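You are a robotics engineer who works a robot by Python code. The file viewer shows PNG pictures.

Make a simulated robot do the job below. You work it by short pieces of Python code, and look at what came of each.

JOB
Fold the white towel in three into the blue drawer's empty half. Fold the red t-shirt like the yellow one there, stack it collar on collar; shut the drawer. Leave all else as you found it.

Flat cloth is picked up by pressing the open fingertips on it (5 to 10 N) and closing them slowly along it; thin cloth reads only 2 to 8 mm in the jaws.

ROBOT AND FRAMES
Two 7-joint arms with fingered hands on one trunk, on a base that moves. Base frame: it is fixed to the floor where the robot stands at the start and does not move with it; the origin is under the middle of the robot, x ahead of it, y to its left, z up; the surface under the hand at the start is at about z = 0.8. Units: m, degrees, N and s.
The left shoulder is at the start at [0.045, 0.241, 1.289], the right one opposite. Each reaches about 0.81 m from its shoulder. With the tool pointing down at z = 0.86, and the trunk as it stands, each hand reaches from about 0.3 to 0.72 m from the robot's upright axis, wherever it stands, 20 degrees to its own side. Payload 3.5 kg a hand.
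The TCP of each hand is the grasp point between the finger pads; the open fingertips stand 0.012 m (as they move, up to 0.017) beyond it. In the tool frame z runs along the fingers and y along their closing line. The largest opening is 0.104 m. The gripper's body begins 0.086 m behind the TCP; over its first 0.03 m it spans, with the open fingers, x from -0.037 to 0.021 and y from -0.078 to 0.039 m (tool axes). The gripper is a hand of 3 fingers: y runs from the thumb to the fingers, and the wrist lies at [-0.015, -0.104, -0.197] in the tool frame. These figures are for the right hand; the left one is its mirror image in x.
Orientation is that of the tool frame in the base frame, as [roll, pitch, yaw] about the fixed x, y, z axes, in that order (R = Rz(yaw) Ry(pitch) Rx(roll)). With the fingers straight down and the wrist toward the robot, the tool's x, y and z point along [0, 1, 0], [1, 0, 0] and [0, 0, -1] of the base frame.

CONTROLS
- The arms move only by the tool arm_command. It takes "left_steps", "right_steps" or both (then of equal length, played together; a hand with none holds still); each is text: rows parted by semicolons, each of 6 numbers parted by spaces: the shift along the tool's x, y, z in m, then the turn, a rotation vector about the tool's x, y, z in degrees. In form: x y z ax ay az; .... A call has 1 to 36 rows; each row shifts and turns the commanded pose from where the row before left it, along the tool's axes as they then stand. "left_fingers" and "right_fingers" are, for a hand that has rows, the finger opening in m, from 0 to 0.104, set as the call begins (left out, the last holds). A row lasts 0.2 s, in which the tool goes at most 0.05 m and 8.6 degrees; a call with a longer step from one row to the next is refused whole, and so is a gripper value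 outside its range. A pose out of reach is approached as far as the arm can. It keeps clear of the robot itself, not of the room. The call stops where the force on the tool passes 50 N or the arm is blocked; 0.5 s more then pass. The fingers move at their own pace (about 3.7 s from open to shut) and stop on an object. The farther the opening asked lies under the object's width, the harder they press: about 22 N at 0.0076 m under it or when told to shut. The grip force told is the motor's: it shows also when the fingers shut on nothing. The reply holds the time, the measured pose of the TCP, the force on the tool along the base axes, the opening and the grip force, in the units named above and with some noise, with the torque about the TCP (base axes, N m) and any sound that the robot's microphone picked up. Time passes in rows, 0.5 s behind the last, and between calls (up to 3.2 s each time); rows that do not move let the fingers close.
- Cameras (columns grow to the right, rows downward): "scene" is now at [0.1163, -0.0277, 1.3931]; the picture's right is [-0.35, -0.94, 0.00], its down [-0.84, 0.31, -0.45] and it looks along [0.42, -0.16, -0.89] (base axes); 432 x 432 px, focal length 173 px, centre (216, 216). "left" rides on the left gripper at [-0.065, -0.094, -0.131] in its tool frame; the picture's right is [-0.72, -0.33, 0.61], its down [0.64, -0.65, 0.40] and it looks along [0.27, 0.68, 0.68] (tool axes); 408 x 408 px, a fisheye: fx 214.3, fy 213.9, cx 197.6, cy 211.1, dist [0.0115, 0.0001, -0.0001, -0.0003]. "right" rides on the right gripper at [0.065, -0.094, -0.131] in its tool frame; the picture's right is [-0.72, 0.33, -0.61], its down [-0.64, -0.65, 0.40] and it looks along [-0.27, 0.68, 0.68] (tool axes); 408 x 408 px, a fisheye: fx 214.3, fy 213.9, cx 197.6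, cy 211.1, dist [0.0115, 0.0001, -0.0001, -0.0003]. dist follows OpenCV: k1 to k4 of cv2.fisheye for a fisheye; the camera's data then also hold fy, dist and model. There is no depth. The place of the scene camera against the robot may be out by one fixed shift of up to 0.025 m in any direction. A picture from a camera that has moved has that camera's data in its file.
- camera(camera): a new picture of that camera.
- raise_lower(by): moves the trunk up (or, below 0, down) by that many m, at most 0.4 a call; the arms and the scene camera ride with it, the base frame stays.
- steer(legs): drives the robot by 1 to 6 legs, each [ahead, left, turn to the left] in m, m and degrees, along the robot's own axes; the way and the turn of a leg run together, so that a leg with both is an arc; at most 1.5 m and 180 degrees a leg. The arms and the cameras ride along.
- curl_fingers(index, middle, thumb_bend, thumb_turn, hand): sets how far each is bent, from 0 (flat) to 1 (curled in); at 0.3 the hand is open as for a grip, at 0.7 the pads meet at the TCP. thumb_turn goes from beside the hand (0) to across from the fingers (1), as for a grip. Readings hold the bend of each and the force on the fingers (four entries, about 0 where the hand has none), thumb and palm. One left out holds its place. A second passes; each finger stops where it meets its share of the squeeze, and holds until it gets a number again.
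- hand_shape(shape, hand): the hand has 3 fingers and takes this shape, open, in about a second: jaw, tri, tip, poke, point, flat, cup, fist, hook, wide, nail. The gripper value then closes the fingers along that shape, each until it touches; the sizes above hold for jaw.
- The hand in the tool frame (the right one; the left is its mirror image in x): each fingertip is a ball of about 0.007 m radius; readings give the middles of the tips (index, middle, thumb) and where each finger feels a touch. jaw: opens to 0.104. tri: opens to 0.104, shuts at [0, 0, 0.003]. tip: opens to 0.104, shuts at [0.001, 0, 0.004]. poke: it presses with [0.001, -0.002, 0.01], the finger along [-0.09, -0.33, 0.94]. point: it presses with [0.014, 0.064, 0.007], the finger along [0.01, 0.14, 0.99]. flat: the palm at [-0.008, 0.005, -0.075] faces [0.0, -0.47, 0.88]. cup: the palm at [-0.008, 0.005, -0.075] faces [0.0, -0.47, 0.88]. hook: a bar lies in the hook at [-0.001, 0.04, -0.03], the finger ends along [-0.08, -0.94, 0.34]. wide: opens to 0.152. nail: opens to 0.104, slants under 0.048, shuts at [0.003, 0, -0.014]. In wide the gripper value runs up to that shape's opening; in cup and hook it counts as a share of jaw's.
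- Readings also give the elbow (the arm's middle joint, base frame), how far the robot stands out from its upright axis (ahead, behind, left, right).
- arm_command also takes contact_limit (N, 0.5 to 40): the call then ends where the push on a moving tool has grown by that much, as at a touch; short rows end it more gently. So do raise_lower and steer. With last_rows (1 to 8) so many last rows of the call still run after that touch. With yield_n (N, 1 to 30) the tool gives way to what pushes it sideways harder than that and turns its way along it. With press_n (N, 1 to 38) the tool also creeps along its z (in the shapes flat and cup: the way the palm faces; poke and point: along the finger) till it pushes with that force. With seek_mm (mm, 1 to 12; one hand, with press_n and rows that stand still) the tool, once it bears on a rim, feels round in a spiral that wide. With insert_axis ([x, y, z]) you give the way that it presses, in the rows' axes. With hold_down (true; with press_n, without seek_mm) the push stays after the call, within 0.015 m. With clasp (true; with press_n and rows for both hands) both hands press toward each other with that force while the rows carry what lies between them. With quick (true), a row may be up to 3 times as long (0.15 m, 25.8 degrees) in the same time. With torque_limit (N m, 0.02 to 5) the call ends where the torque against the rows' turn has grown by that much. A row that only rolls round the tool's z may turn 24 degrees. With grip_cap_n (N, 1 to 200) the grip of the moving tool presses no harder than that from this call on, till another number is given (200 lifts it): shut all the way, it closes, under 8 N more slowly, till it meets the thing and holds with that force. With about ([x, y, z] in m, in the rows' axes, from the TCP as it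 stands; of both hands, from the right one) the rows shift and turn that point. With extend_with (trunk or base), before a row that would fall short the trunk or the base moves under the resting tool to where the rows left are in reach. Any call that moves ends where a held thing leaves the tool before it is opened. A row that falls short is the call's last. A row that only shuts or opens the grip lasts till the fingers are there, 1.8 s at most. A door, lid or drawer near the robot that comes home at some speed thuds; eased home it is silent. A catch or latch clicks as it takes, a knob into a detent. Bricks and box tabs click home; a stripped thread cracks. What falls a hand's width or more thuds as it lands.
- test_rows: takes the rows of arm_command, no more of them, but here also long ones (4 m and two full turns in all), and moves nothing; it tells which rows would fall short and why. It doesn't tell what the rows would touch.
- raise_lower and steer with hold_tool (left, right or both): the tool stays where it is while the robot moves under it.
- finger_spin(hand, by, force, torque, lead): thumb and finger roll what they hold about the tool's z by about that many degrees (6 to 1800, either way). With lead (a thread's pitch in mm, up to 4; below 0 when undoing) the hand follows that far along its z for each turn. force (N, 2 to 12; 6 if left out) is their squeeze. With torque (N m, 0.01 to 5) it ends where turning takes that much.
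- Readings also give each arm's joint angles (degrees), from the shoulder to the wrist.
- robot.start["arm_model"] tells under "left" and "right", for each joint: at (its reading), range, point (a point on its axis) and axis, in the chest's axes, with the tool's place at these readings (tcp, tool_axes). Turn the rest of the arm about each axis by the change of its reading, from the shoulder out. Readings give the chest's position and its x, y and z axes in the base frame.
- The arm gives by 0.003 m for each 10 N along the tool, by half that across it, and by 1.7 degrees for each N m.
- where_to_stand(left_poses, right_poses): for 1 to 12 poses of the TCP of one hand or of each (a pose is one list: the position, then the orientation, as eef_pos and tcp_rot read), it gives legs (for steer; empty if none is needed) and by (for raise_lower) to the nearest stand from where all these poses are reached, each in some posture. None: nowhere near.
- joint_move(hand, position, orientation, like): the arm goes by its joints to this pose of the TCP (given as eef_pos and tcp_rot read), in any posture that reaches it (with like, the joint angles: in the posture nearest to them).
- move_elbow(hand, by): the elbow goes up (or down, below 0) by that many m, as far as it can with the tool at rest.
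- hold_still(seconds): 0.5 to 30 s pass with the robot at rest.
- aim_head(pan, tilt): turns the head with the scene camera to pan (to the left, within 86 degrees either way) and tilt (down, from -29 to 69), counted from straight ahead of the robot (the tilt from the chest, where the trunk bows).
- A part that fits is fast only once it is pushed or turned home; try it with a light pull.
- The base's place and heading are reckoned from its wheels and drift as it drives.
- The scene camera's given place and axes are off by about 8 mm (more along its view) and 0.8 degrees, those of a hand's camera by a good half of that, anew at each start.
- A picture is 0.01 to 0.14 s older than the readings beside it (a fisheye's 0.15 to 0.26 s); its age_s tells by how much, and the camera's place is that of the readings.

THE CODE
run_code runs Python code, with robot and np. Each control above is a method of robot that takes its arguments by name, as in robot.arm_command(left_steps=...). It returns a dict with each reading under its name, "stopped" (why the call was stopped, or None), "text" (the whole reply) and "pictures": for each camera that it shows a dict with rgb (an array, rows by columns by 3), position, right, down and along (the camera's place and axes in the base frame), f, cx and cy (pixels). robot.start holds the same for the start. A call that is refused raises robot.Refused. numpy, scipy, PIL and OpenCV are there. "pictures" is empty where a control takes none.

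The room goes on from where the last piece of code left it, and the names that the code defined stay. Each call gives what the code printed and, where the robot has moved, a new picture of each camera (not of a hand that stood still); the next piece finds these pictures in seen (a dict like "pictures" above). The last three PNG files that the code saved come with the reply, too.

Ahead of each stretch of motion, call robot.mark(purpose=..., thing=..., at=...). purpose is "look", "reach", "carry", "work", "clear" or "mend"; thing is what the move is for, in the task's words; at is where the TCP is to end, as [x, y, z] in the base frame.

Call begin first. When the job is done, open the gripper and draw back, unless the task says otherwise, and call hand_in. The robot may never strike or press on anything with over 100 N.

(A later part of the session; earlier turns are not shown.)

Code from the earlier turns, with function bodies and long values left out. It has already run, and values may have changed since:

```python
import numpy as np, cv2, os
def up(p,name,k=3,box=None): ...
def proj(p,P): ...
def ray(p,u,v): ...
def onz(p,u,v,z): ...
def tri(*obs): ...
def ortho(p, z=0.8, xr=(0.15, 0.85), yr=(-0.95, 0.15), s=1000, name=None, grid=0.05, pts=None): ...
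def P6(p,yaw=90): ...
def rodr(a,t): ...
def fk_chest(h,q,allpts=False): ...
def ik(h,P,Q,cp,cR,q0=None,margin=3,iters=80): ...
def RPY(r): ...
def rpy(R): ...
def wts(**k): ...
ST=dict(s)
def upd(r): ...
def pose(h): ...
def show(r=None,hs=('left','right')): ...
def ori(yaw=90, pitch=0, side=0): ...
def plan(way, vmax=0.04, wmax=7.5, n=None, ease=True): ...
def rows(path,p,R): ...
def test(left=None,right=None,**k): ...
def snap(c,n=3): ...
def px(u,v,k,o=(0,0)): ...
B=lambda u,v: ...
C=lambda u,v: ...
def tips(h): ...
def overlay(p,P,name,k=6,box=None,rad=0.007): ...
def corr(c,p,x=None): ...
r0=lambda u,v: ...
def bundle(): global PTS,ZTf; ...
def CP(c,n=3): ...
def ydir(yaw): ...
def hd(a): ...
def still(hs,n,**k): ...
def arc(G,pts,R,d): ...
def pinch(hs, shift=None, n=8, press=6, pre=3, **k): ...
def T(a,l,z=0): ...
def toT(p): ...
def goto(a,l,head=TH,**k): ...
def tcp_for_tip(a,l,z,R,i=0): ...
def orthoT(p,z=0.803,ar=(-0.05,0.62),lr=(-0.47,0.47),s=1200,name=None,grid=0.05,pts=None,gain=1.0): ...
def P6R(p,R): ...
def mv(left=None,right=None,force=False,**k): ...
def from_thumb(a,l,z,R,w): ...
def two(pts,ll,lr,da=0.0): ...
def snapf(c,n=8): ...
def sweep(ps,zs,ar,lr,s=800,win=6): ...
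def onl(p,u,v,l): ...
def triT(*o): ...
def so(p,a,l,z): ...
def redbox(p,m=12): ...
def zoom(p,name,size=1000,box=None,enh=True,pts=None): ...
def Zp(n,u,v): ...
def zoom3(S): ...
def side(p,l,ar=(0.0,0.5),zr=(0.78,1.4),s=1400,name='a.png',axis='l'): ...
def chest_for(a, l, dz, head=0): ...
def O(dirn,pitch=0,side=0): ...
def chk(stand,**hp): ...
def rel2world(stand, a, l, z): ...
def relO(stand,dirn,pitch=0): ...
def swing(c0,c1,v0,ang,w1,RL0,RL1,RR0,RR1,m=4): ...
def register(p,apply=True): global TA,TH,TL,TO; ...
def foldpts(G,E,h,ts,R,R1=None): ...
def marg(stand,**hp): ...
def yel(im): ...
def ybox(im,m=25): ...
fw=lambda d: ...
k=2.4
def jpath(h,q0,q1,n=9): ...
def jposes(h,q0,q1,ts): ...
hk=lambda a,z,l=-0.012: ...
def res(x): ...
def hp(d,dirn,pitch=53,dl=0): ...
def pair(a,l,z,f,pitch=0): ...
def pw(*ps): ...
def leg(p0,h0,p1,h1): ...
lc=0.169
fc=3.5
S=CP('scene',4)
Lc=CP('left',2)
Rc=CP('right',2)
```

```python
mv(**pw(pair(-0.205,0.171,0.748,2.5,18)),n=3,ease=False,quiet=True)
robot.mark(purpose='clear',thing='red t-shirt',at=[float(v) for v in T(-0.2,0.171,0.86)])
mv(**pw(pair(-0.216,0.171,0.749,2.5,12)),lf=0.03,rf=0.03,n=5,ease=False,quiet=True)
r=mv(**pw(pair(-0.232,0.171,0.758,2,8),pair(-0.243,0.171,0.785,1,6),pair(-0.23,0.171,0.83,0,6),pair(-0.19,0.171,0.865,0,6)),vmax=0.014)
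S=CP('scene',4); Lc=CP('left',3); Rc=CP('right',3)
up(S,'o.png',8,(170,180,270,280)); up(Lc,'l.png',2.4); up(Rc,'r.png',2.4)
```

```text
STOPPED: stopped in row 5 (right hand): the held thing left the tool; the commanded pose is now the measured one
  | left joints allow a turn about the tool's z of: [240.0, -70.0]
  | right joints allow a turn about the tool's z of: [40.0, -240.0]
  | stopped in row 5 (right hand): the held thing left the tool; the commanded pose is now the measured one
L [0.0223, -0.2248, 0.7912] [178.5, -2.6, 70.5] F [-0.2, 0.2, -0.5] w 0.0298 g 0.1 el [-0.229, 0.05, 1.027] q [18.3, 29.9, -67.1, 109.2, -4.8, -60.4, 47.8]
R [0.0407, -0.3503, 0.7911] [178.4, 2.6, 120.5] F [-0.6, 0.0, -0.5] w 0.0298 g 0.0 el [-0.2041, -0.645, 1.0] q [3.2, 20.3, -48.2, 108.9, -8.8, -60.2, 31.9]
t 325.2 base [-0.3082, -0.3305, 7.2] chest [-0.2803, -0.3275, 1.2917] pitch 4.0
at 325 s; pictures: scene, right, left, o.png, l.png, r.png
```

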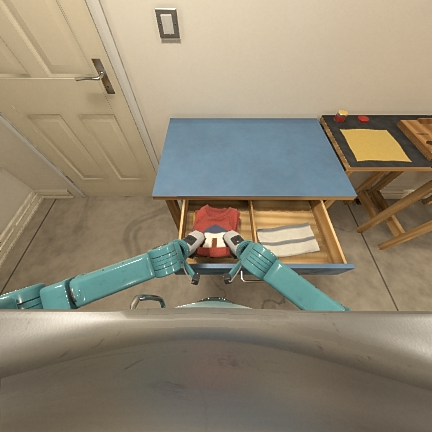

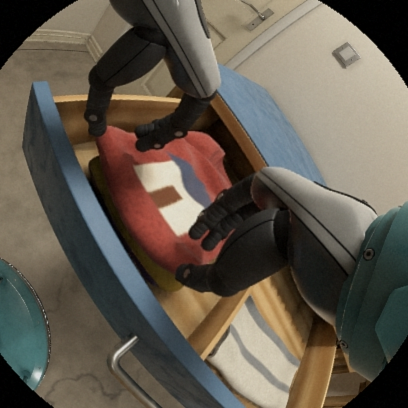

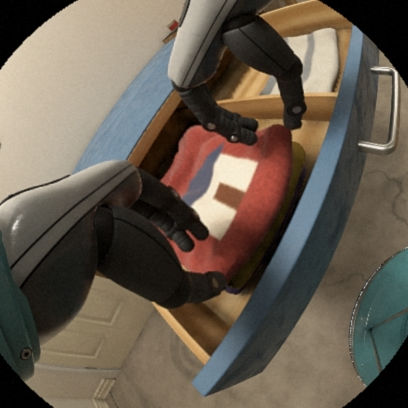

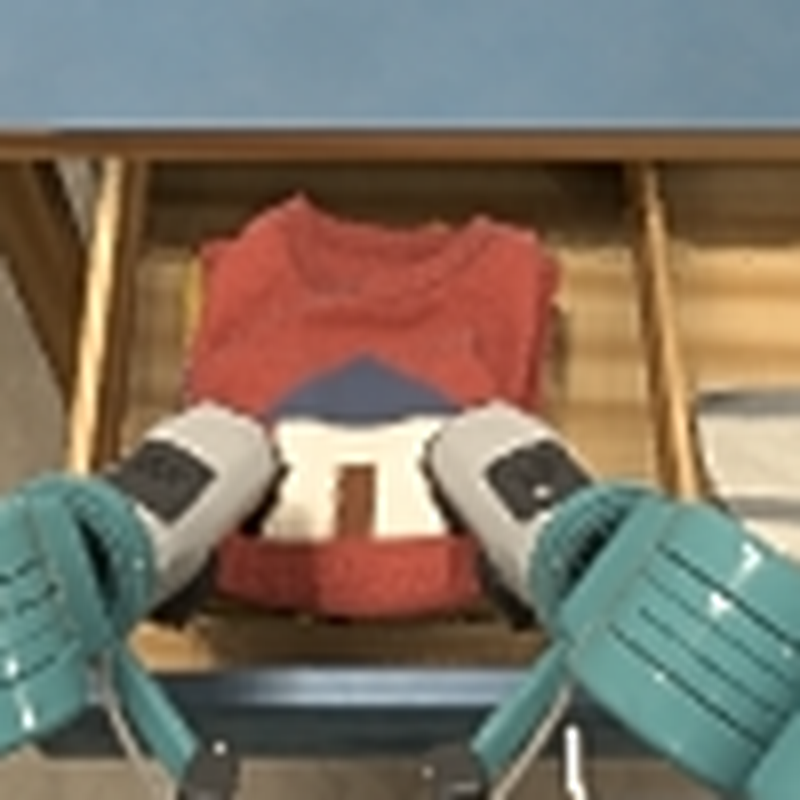

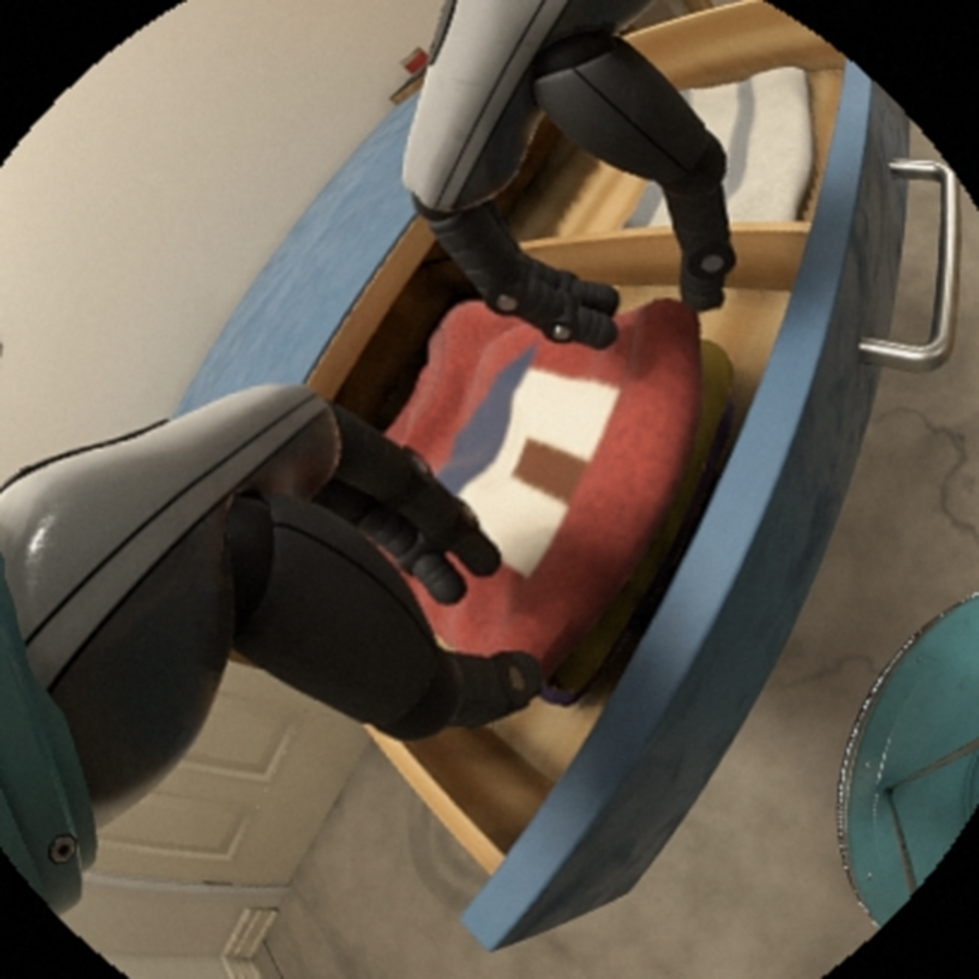

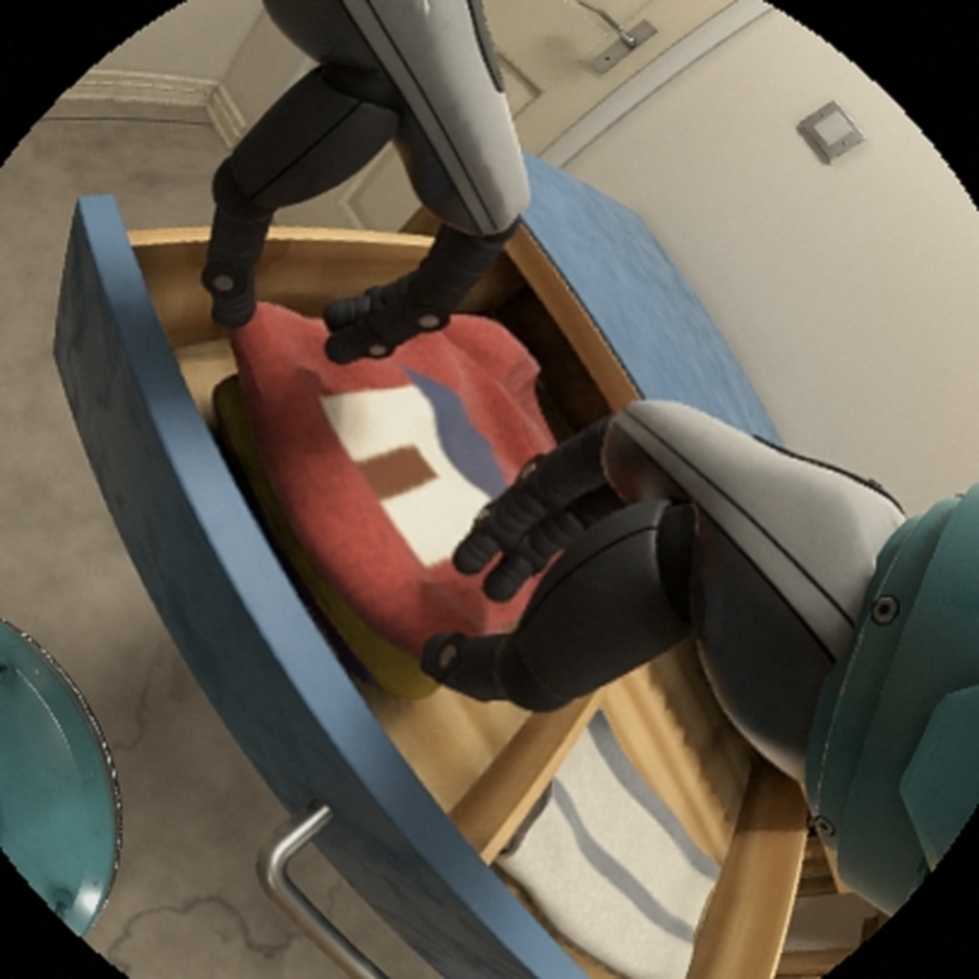

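```python
s8=lambda u,v:(S,170+u/8-0.44,180+v/8-0.44)
print('house bl',triT((Lc,527/k,577/k),(Rc,322/k,396/k)),'br',triT((Lc,619/k,388/k),(Rc,426/k,566/k)))
print('door top r',triT((Lc,526/k,437/k),(Rc,435/k,478/k),s8(376,464)),'l',triT((Lc,512/k,473/k),(Rc,413/k,444/k),s8(340,464)))
print('collar L',triT((Rc,541/k,371/k),s8(301,194)))
print('hump L',[toT(onz(Rc,485/k,316/k,z)).tolist()+[z] for z in(0.745,0.755,0.765,0.775)])
print('hump R',[toT(onz(Lc,458/k,302/k,z)).tolist()+[z] for z in(0.745,0.755,0.765,0.775)])
print('front L',[toT(onz(Rc,264/k,303/k,z)).tolist()+[z] for z in(0.745,0.755,0.765,0.775)])
print('front R',[toT(onz(Lc,672/k,299/k,z)).tolist()+[z] for z in(0.745,0.755,0.765,0.775)])
orthoT(S,0.748,(-0.30,0.06),(-0.0,0.34),2400,'o.png',grid=0.02)
```

```text
house bl (array([-0.205,  0.219]), np.float64(0.738), [[-1.5, -0.9], [-1.4, 0.7]]) br (array([-0.21 ,  0.124]), np.float64(0.748), [[-1.3, -0.7], [-1.4, 0.8]])
door top r (array([-0.176,  0.16 ]), np.float64(0.75), [[0.4, -0.2], [-1.2, -1.5], [0.5, -0.2]]) l (array([-0.176,  0.179]), np.float64(0.748), [[-0.6, -0.1], [-1.1, -0.4], [0.3, -0.1]])
collar L (array([-0.004,  0.202]), np.float64(0.745), [[-1.1, -1.2], [0.6, -0.1]])
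hump L [[-0.031, 0.254, 0.745], [-0.05, 0.247, 0.755], [-0.069, 0.24, 0.765], [-0.088, 0.233, 0.775]]
hump R [[-0.032, 0.067, 0.745], [-0.051, 0.076, 0.755], [-0.07, 0.085, 0.765], [-0.09, 0.094, 0.775]]
front L [[-0.213, 0.275, 0.745], [-0.221, 0.267, 0.755], [-0.23, 0.259, 0.765], [-0.238, 0.251, 0.775]]
front R [[-0.216, 0.069, 0.745], [-0.224, 0.078, 0.755], [-0.233, 0.086, 0.765], [-0.241, 0.095, 0.775]]
at 325 s; pictures: o.png
```

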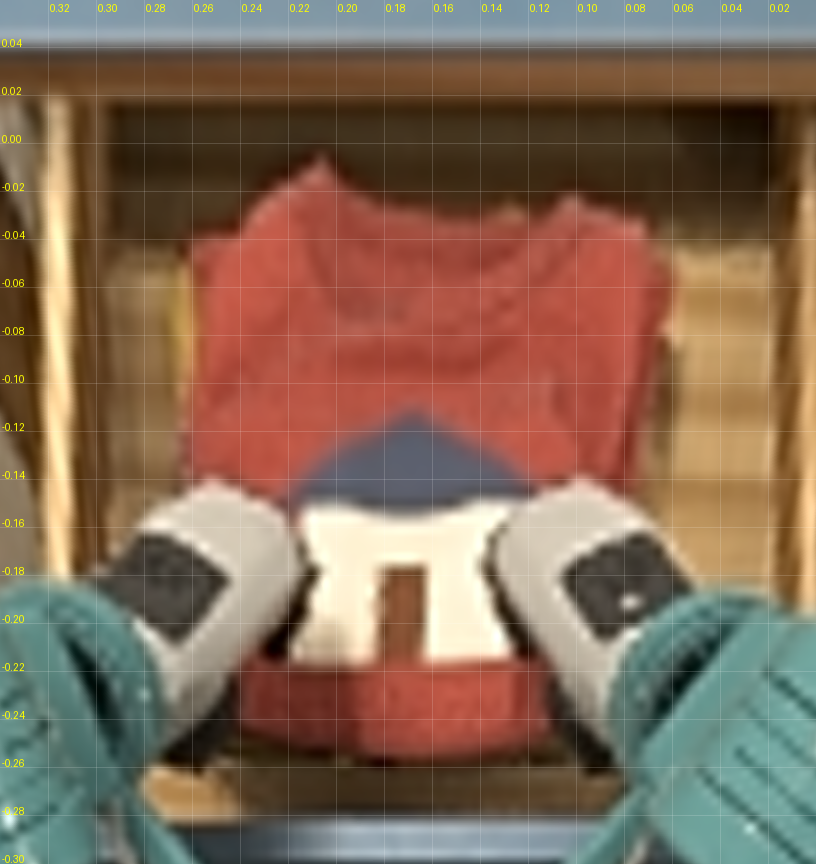

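```python
Ll,Rl=Lc,Rc
def two(a,l1,l2,z,p=6): return dict(left=(T(a,l1,z),O(-26,p)),right=(T(a,l2,z),O(24,p)))
robot.mark(purpose='work',thing='red t-shirt',at=[float(v) for v in T(-0.208,0.24,0.736)])
r=mv(**pw(two(-0.215,0.24,0.102,0.785,2),two(-0.208,0.24,0.102,0.757,2),two(-0.208,0.241,0.101,0.737,2)),vmax=0.013)
r=mv(**pw(two(-0.205,0.241,0.101,0.775,2),two(-0.16,0.236,0.102,0.805,6),two(-0.085,0.226,0.098,0.81,10)),vmax=0.025)
S=CP('scene',4); Lc=CP('left',3); Rc=CP('right',3)
up(S,'o.png',8,(170,180,270,280)); up(Lc,'l.png',2.4); up(Rc,'r.png',2.4)
```

```text
| left joints allow a turn about the tool's z of: [50.0, -70.0]
  | right joints allow a turn about the tool's z of: [40.0, -150.0]
L [0.0565, -0.2144, 0.7374] [177.9, -0.1, 71.7] F [0.0, 0.0, 2.5] w 0.0298 g 0.1 el [-0.219, 0.034, 1.022] q [19.4, 26.3, -65.0, 92.4, -3.1, -45.9, 47.8]
R [0.0753, -0.3522, 0.7379] [177.8, 0.1, 121.7] F [-0.2, -0.3, 2.7] w 0.0302 g 0.0 el [-0.182, -0.635, 1.0] q [7.6, 18.7, -46.9, 92.5, -3.0, -45.6, 29.9]
t 327.4 base [-0.3082, -0.3305, 7.2] chest [-0.2806, -0.3275, 1.2917] pitch 4.0
  | left joints allow a turn about the tool's z of: [30.0, -70.0]
  | right joints allow a turn about the tool's z of: [40.0, -110.0]
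L [0.1808, -0.2121, 0.8091] [170.1, 0.4, 71.2] F [-0.5, -0.5, -0.5] w 0.0298 g 0.0 el [-0.149, 0.026, 1.047] q [33.8, 22.8, -62.4, 84.9, 8.8, -41.6, 40.5]
R [0.1972, -0.34, 0.8085] [170.2, 0.0, 121.6] F [-0.1, 0.2, 0.2] w 0.0302 g 0.2 el [-0.106, -0.622, 1.02] q [23.1, 18.0, -45.0, 86.3, 8.8, -43.9, 24.0]
t 329.6 base [-0.3082, -0.3305, 7.2] chest [-0.2805, -0.3275, 1.2913] pitch 4.0
at 330 s; pictures: scene, right, left, o.png, l.png, r.png
```

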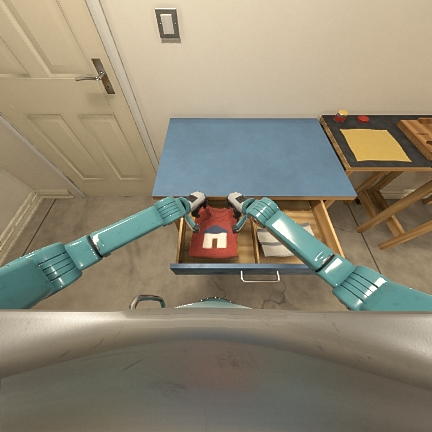

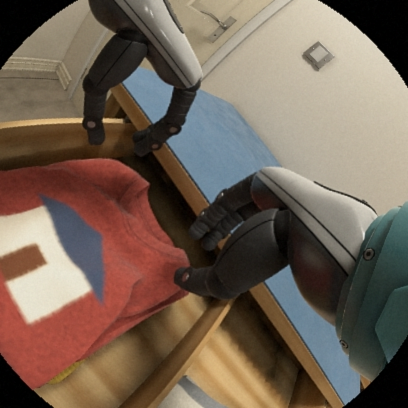

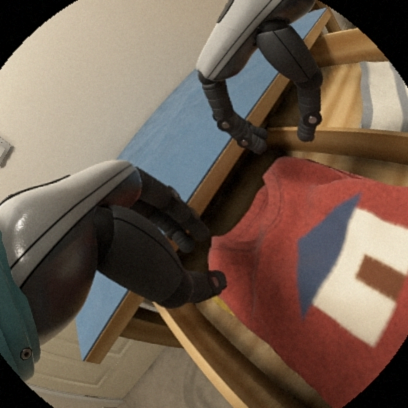

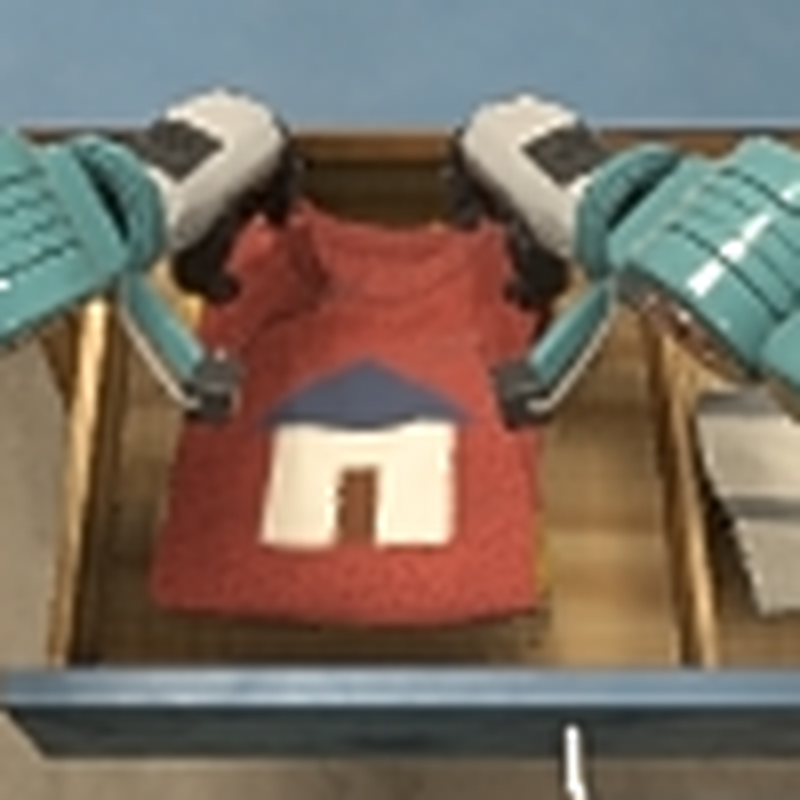

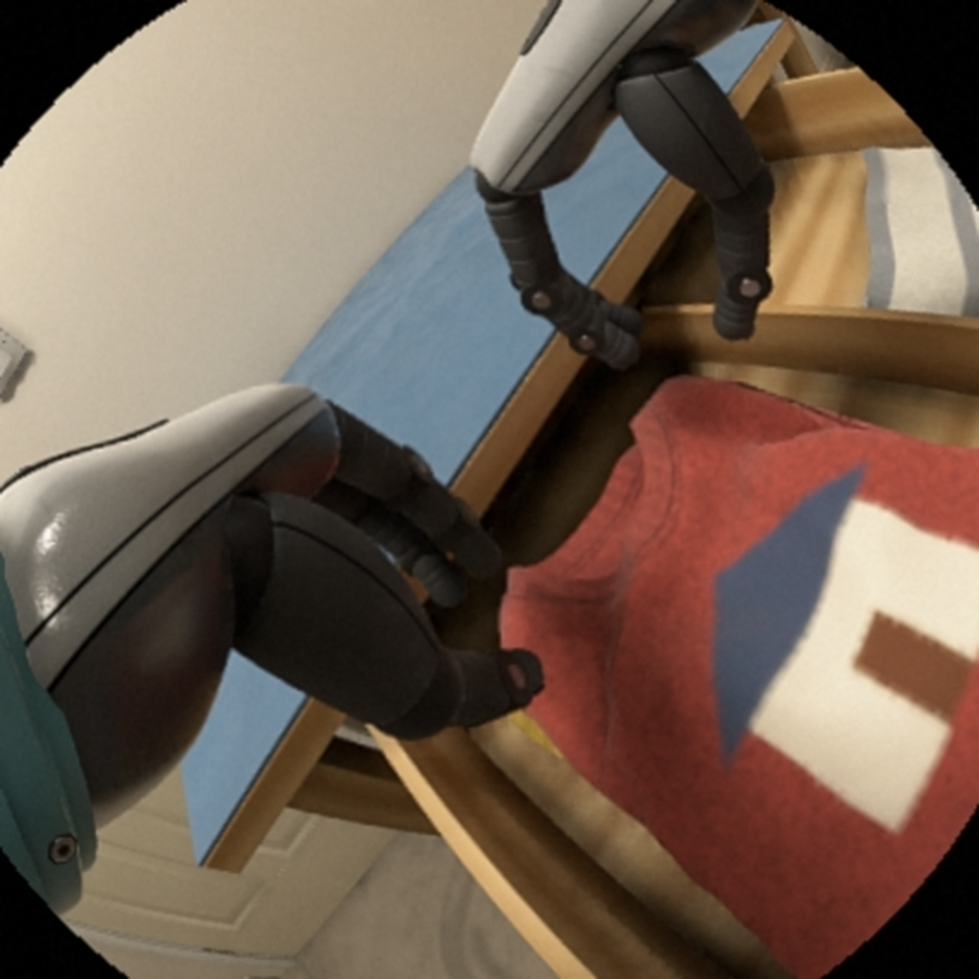

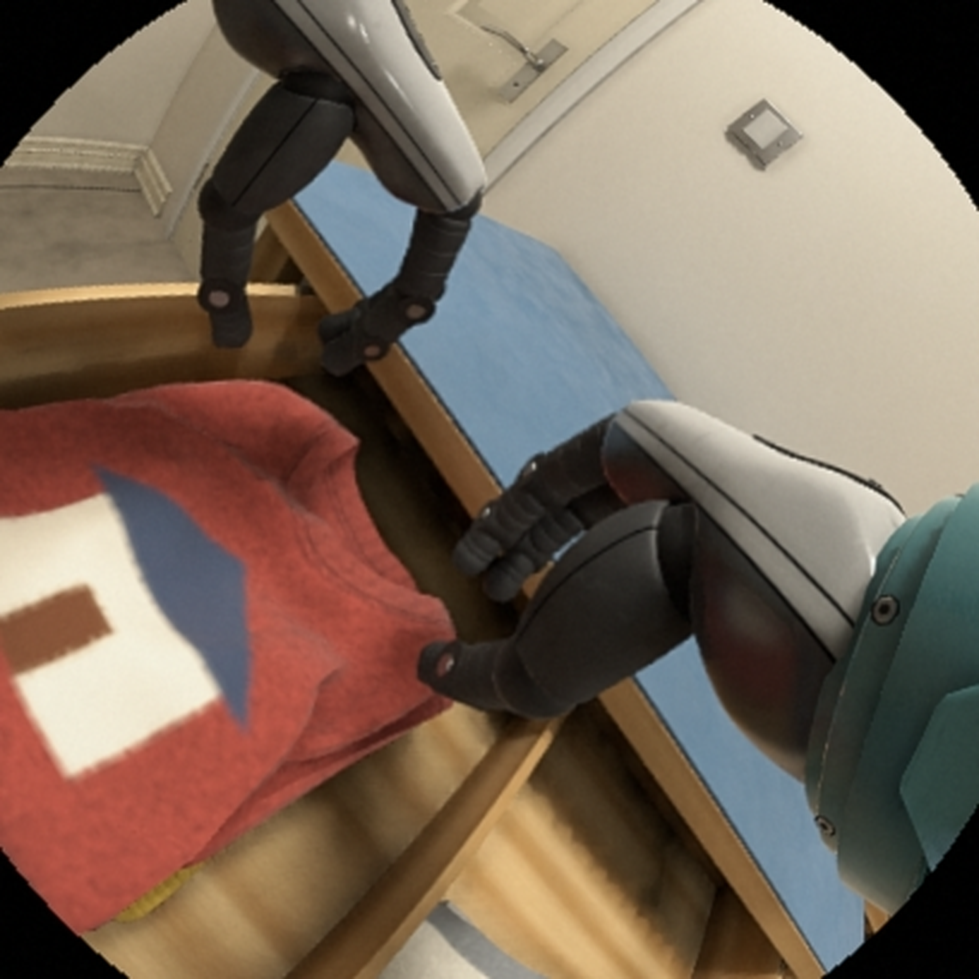

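```python
print('collar L',triT((Lc,508/k,568/k),(Rc,361/k,442/k)),'R',triT((Lc,630/k,425/k),(Rc,439/k,601/k)))
print('roof top',triT((Lc,717/k,576/k),(Rc,243/k,566/k)),'roof L',triT((Lc,728/k,772/k),(Rc,90/k,465/k)),'roof R',triT((Lc,868/k,461/k),(Rc,247/k,737/k)))
print('house bl',triT((Lc,899/k,833/k),s8(262,545)),'br',triT((Rc,68/k,779/k),s8(453,545)))
zs=np.arange(0.69,0.785,0.003); ar=(-0.2,0.02); lr=(0.04,0.29); sc=1000
def hpf(im):
    g=im.astype(np.float32).mean(2); return cv2.GaussianBlur(g,(0,0),0.9)-cv2.GaussianBlur(g,(0,0),5)
C=[]
for z in zs:
    a_=hpf(orthoT(Lc,z,ar,lr,sc)); b_=hpf(orthoT(Rc,z,ar,lr,sc)); best=None
    for dx in (-4,-3,-2,-1,0,1,2,3,4):
        bb=np.roll(b_,dx,0); G=lambda x:cv2.GaussianBlur(x,(0,0),7)
        c=G(a_*bb)/np.sqrt(G(a_*a_)*G(bb*bb)+1e-3); best=c if best is None else np.maximum(best,c)
    C.append(best)
C=np.array(C); Zm=zs[C.argmax(0)]; Q=C.max(0)
print('     l:',' '.join('%5.2f'%l for l in np.arange(0.26,0.06,-0.02)))
for a in np.arange(-0.02,-0.2,-0.02):
    print('a %.2f'%a,' '.join(('%.3f'%Zm[int((ar[1]-a)*sc),int((lr[1]-l)*sc)] if Q[int((ar[1]-a)*sc),int((lr[1]-l)*sc)]>0.55 else '  -  ') for l in np.arange(0.26,0.06,-0.02)))
```

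```text
collar L (array([0.008, 0.204]), np.float64(0.732), [[-0.5, -0.4], [-0.5, 0.3]]) R (array([-0.015,  0.101]), np.float64(0.734), [[-0.8, -0.6], [-0.9, 0.5]])
roof top (array([-0.103,  0.163]), np.float64(0.728), [[-1.5, -1.0], [-1.6, 0.8]]) roof L (array([-0.152,  0.229]), np.float64(0.732), [[-2.5, -2.0], [-2.6, 0.8]]) roof R (array([-0.151,  0.102]), np.float64(0.743), [[-2.1, -1.2], [-2.4, 1.2]])
house bl (array([-0.219,  0.219]), np.float64(0.746), [[-0.3, 0.9], [0.2, -0.0]]) br (array([-0.211,  0.122]), np.float64(0.724), [[-0.0, -0.0], [0.0, -0.0]])
     l:  0.26  0.24  0.22  0.20  0.18  0.16  0.14  0.12  0.10  0.08
a -0.02   -   0.747 0.744 0.741 0.726 0.783 0.783 0.738 0.735 0.741
a -0.04   -   0.756 0.756   -   0.741 0.738 0.741 0.738 0.741 0.756
a -0.06   -     -     -   0.732   -   0.759 0.738 0.741 0.741   -  
a -0.08   -     -   0.735 0.741 0.741 0.738 0.738 0.735   -     -  
a -0.10 0.714   -     -   0.738 0.729 0.729 0.732 0.744 0.744 0.762
a -0.12 0.717   -   0.744 0.741 0.699 0.732 0.735 0.744 0.747   -  
a -0.14 0.762   -   0.738 0.738 0.735 0.738 0.741 0.741 0.747   -  
a -0.16 0.759 0.732 0.735 0.735 0.738 0.741 0.741 0.741 0.741   -  
a -0.18   -     -   0.732 0.732 0.738 0.738 0.738 0.735 0.735   -
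at 330 s; pictures: none, as the robot has not moved
```

```python
def two2(aL,lL,zL,aR,lR,zR,p=14): return dict(left=(T(aL,lL,zL),O(-26,p)),right=(T(aR,lR,zR),O(24,p)))
robot.mark(purpose='work',thing='red t-shirt',at=[float(v) for v in T(-0.062,0.245,0.745)])
r=mv(**pw(two2(-0.058,0.226,0.78,-0.066,0.096,0.775),two2(-0.055,0.226,0.747,-0.064,0.096,0.743)),vmax=0.014,quiet=True); print(r['stopped'],ST['left_force'],ST['right_force'])
r=mv(**pw(two2(-0.061,0.245,0.745,-0.061,0.116,0.742)),vmax=0.006)
S=CP('scene',2); Lc=CP('left',2); Rc=CP('right',2)
up(S,'o.png',8,(170,180,270,280)); up(Lc,'l.png',2.4); up(Rc,'r.png',2.4)
```

```text
None [-0.8, -0.4, 0.2] [-0.4, -0.5, 1.4]
  | left joints allow a turn about the tool's z of: [70.0, -50.0]
  | right joints allow a turn about the tool's z of: [20.0, -20.0]
L [0.2013, -0.1901, 0.7451] [166.1, -0.2, 71.6] F [-0.1, -0.6, -0.3] w 0.0302 g 0.1 el [-0.153, -0.002, 1.034] q [31.2, 17.2, -59.5, 64.6, 0.9, -22.6, 41.4]
R [0.2187, -0.3186, 0.7419] [166.0, -0.2, 121.3] F [-0.4, -0.5, 1.6] w 0.0291 g 0.1 el [-0.102, -0.571, 1.015] q [24.6, 8.3, -43.4, 61.8, 1.9, -23.5, 23.7]
t 333.0 base [-0.3082, -0.3305, 7.2] chest [-0.2804, -0.3277, 1.2913] pitch 4.0
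at 333 s; pictures: scene, right, left, o.png, l.png, r.png
```

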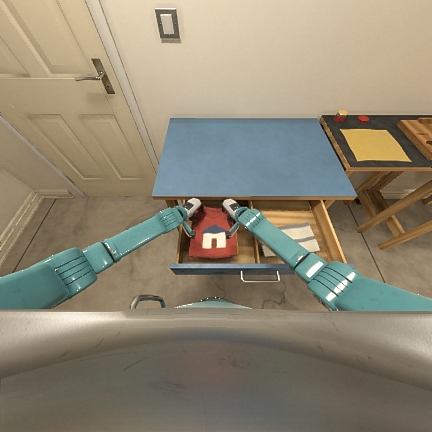

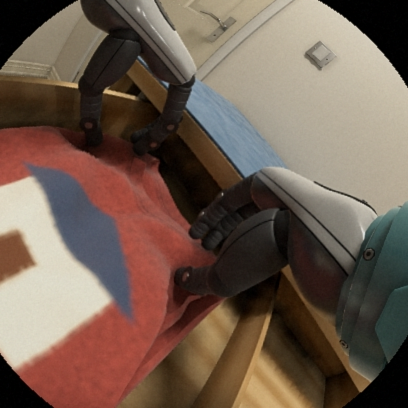

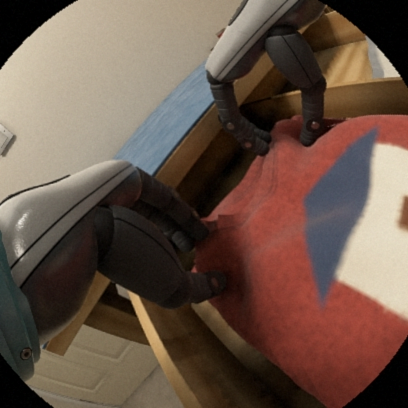

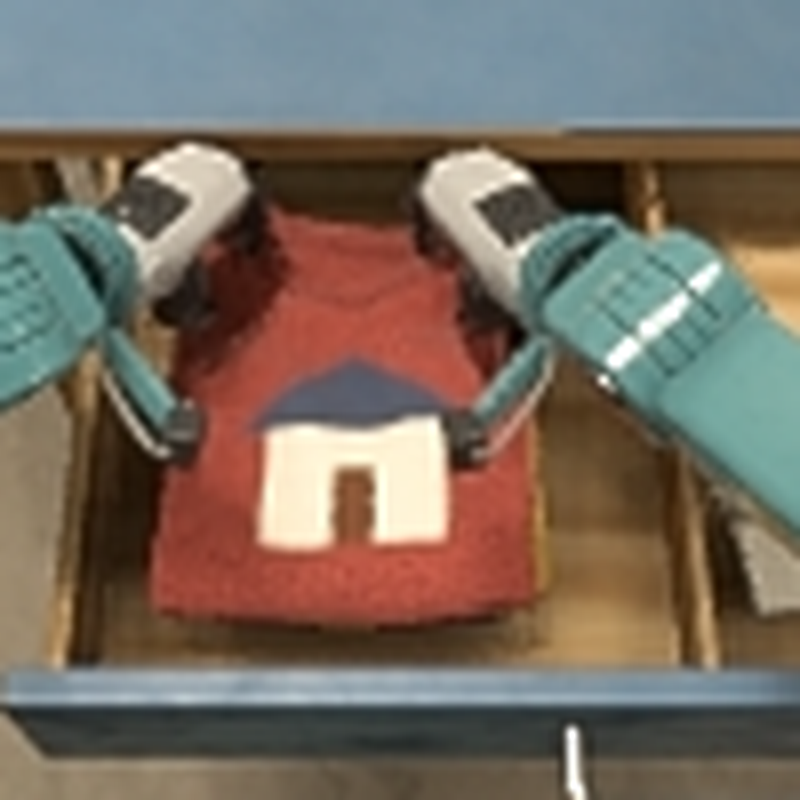

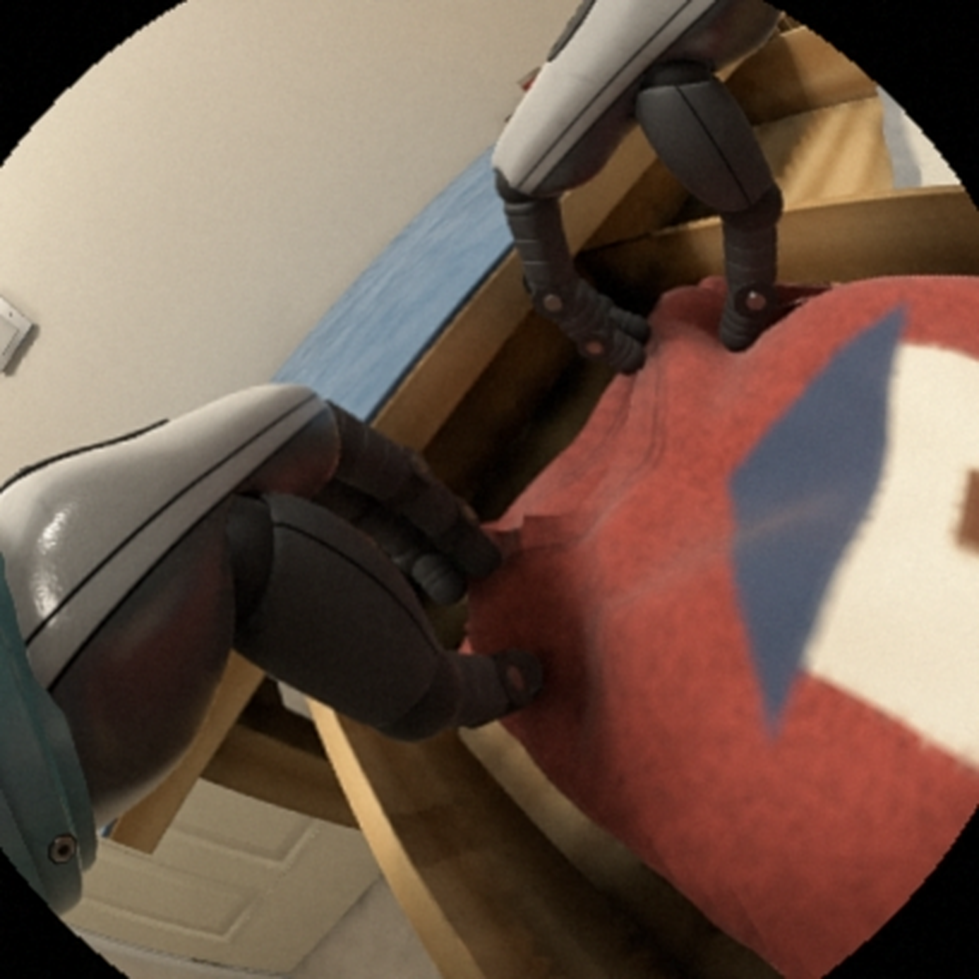

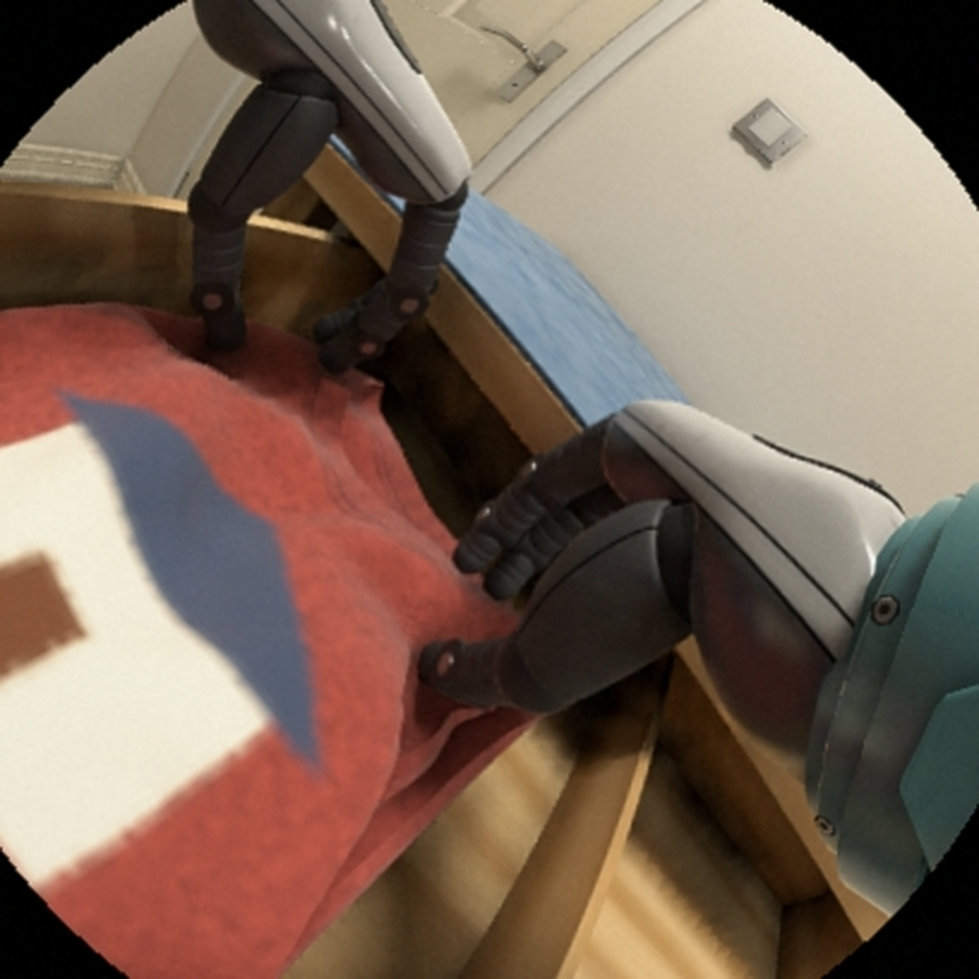

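```python
robot.mark(purpose='clear',thing='red t-shirt',at=[float(v) for v in T(-0.12,0.25,0.85)])
r=mv(**pw(two2(-0.063,0.245,0.775,-0.063,0.116,0.772),two2(-0.085,0.25,0.83,-0.085,0.10,0.83,10)),vmax=0.02)
S=CP('scene',4); Lc=CP('left',3); Rc=CP('right',3)
up(S,'o.png',8,(170,180,270,280)); up(Lc,'l.png',2.4); up(Rc,'r.png',2.4)
```

```text
| left joints allow a turn about the tool's z of: [30.0, -90.0]
  | right joints allow a turn about the tool's z of: [40.0, -120.0]
L [0.1774, -0.1885, 0.8298] [169.7, -0.1, 71.8] F [0.1, -0.1, -0.7] w 0.031 g 0.1 el [-0.155, 0.051, 1.058] q [34.5, 28.0, -62.5, 91.0, 10.7, -43.7, 41.2]
R [0.1963, -0.3369, 0.8292] [169.5, 0.0, 121.7] F [0.2, -0.4, -0.6] w 0.0296 g 0.1 el [-0.11, -0.622, 1.019] q [22.3, 17.8, -42.9, 90.5, 8.9, -47.2, 22.4]
t 335.0 base [-0.3082, -0.3305, 7.2] chest [-0.2804, -0.3275, 1.2919] pitch 4.0
at 335 s; pictures: scene, right, left, o.png, l.png, r.png
```

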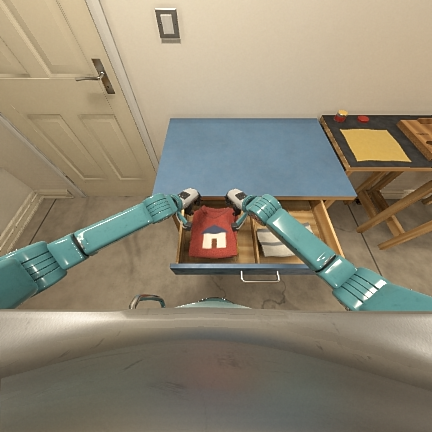

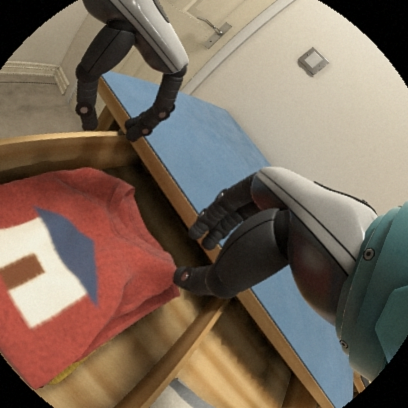

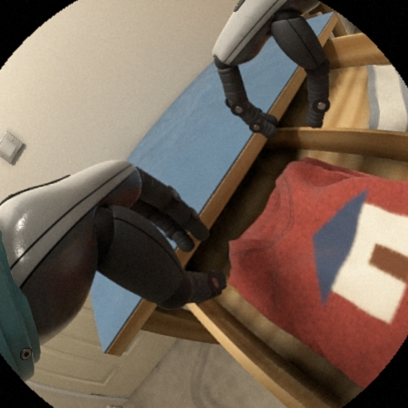

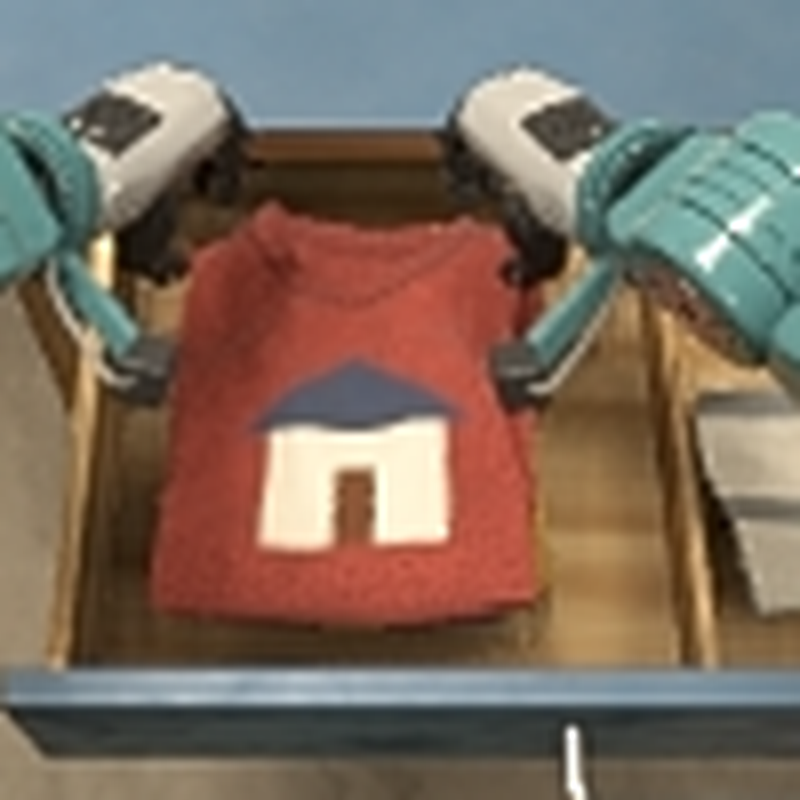

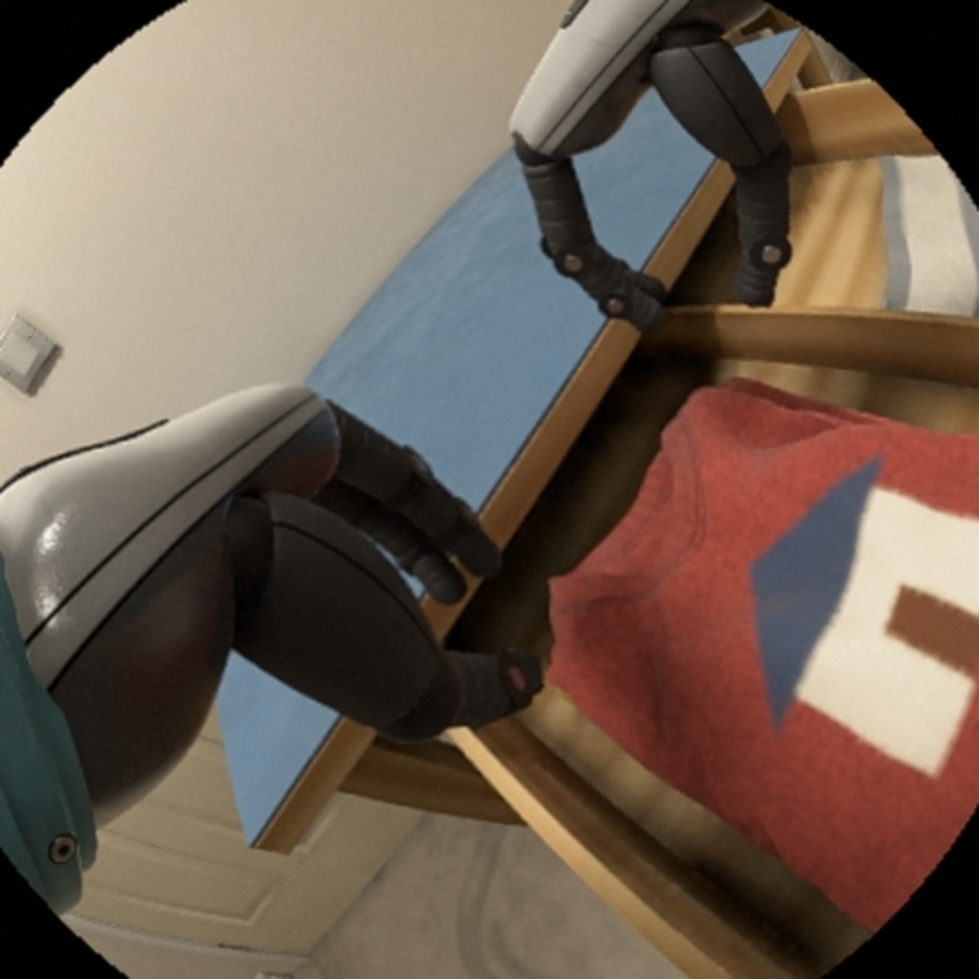

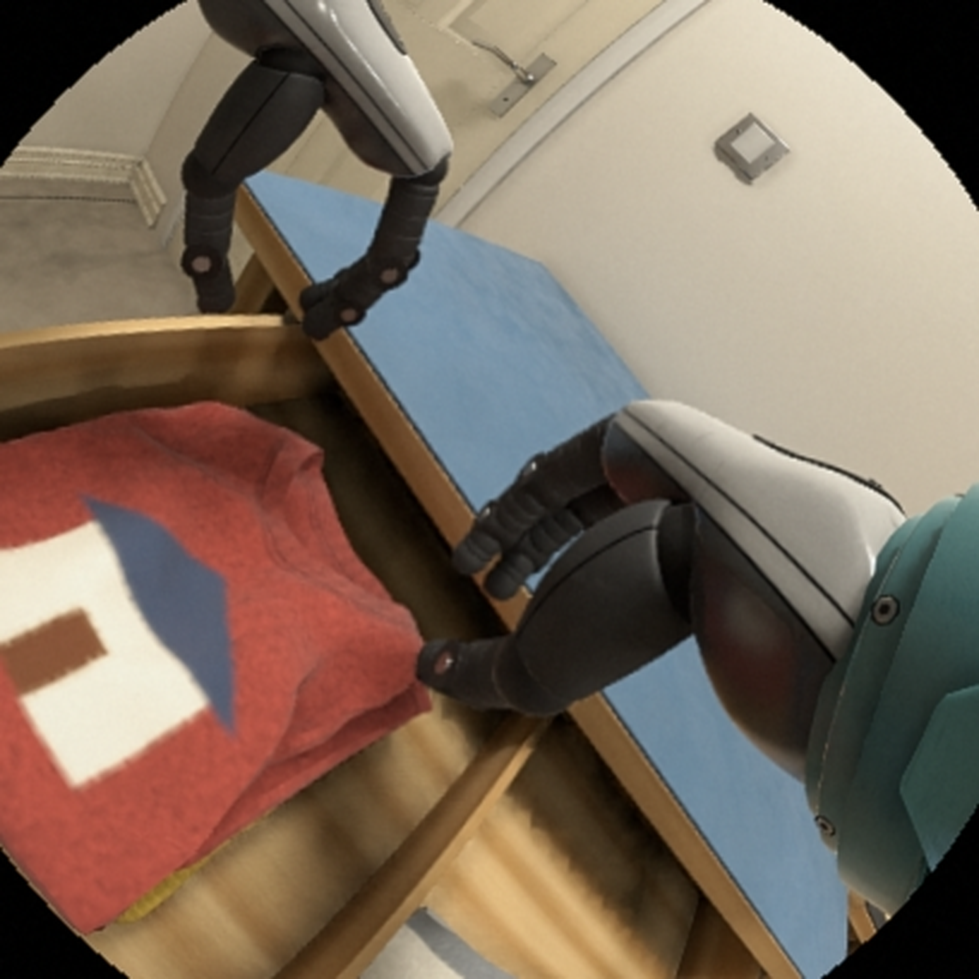

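```python
print('collar L',triT((Lc,549/k,580/k),(Rc,324/k,452/k)),'R',triT((Lc,663/k,431/k),(Rc,407/k,607/k)))
print('hem corner',triT((Lc,728/k,379/k),(Rc,431/k,707/k)))
print('hem side on z .715',[toT(onz(Rc,u/k,v/k,0.715)).tolist() for u,v in[(430,708),(370,745),(300,793),(220,845)]], 'yellow',[toT(onz(Rc,u/k,v/k,0.705)).tolist() for u,v in[(180,890),(140,918)]])
print('hem side on z .715 (left cam)',[toT(onz(Lc,u/k,v/k,0.72)).tolist() for u,v in[(735,378),(800,396),(870,420)]])
print('left side',[toT(onz(Lc,u/k,v/k,0.73)).tolist() for u,v in[(560,695),(660,778),(760,843),(865,925)]])
orthoT(S,0.735,(-0.30,0.06),(-0.0,0.34),2400,'o.png',grid=0.02)
orthoT(Rc,0.715,(-0.30,0.06),(-0.0,0.34),2400,'r.png',grid=0.02)
```

```text
collar L (array([0.004, 0.221]), np.float64(0.727), [[-0.9, -0.7], [-0.9, 0.5]]) R (array([-0.016,  0.112]), np.float64(0.732), [[-1.3, -0.8], [-1.4, 0.8]])
hem corner (array([-0.031,  0.057]), np.float64(0.718), [[-0.7, -0.4], [-0.7, 0.4]])
hem side on z .715 [[-0.028, 0.055], [-0.076, 0.063], [-0.124, 0.068], [-0.171, 0.072]] yellow [[-0.196, 0.065], [-0.219, 0.066]]
hem side on z .715 (left cam) [[-0.039, 0.057], [-0.087, 0.065], [-0.132, 0.074]]
left side [[-0.054, 0.269], [-0.124, 0.272], [-0.176, 0.27], [-0.229, 0.273]]
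at 335 s; pictures: o.png, r.png
```

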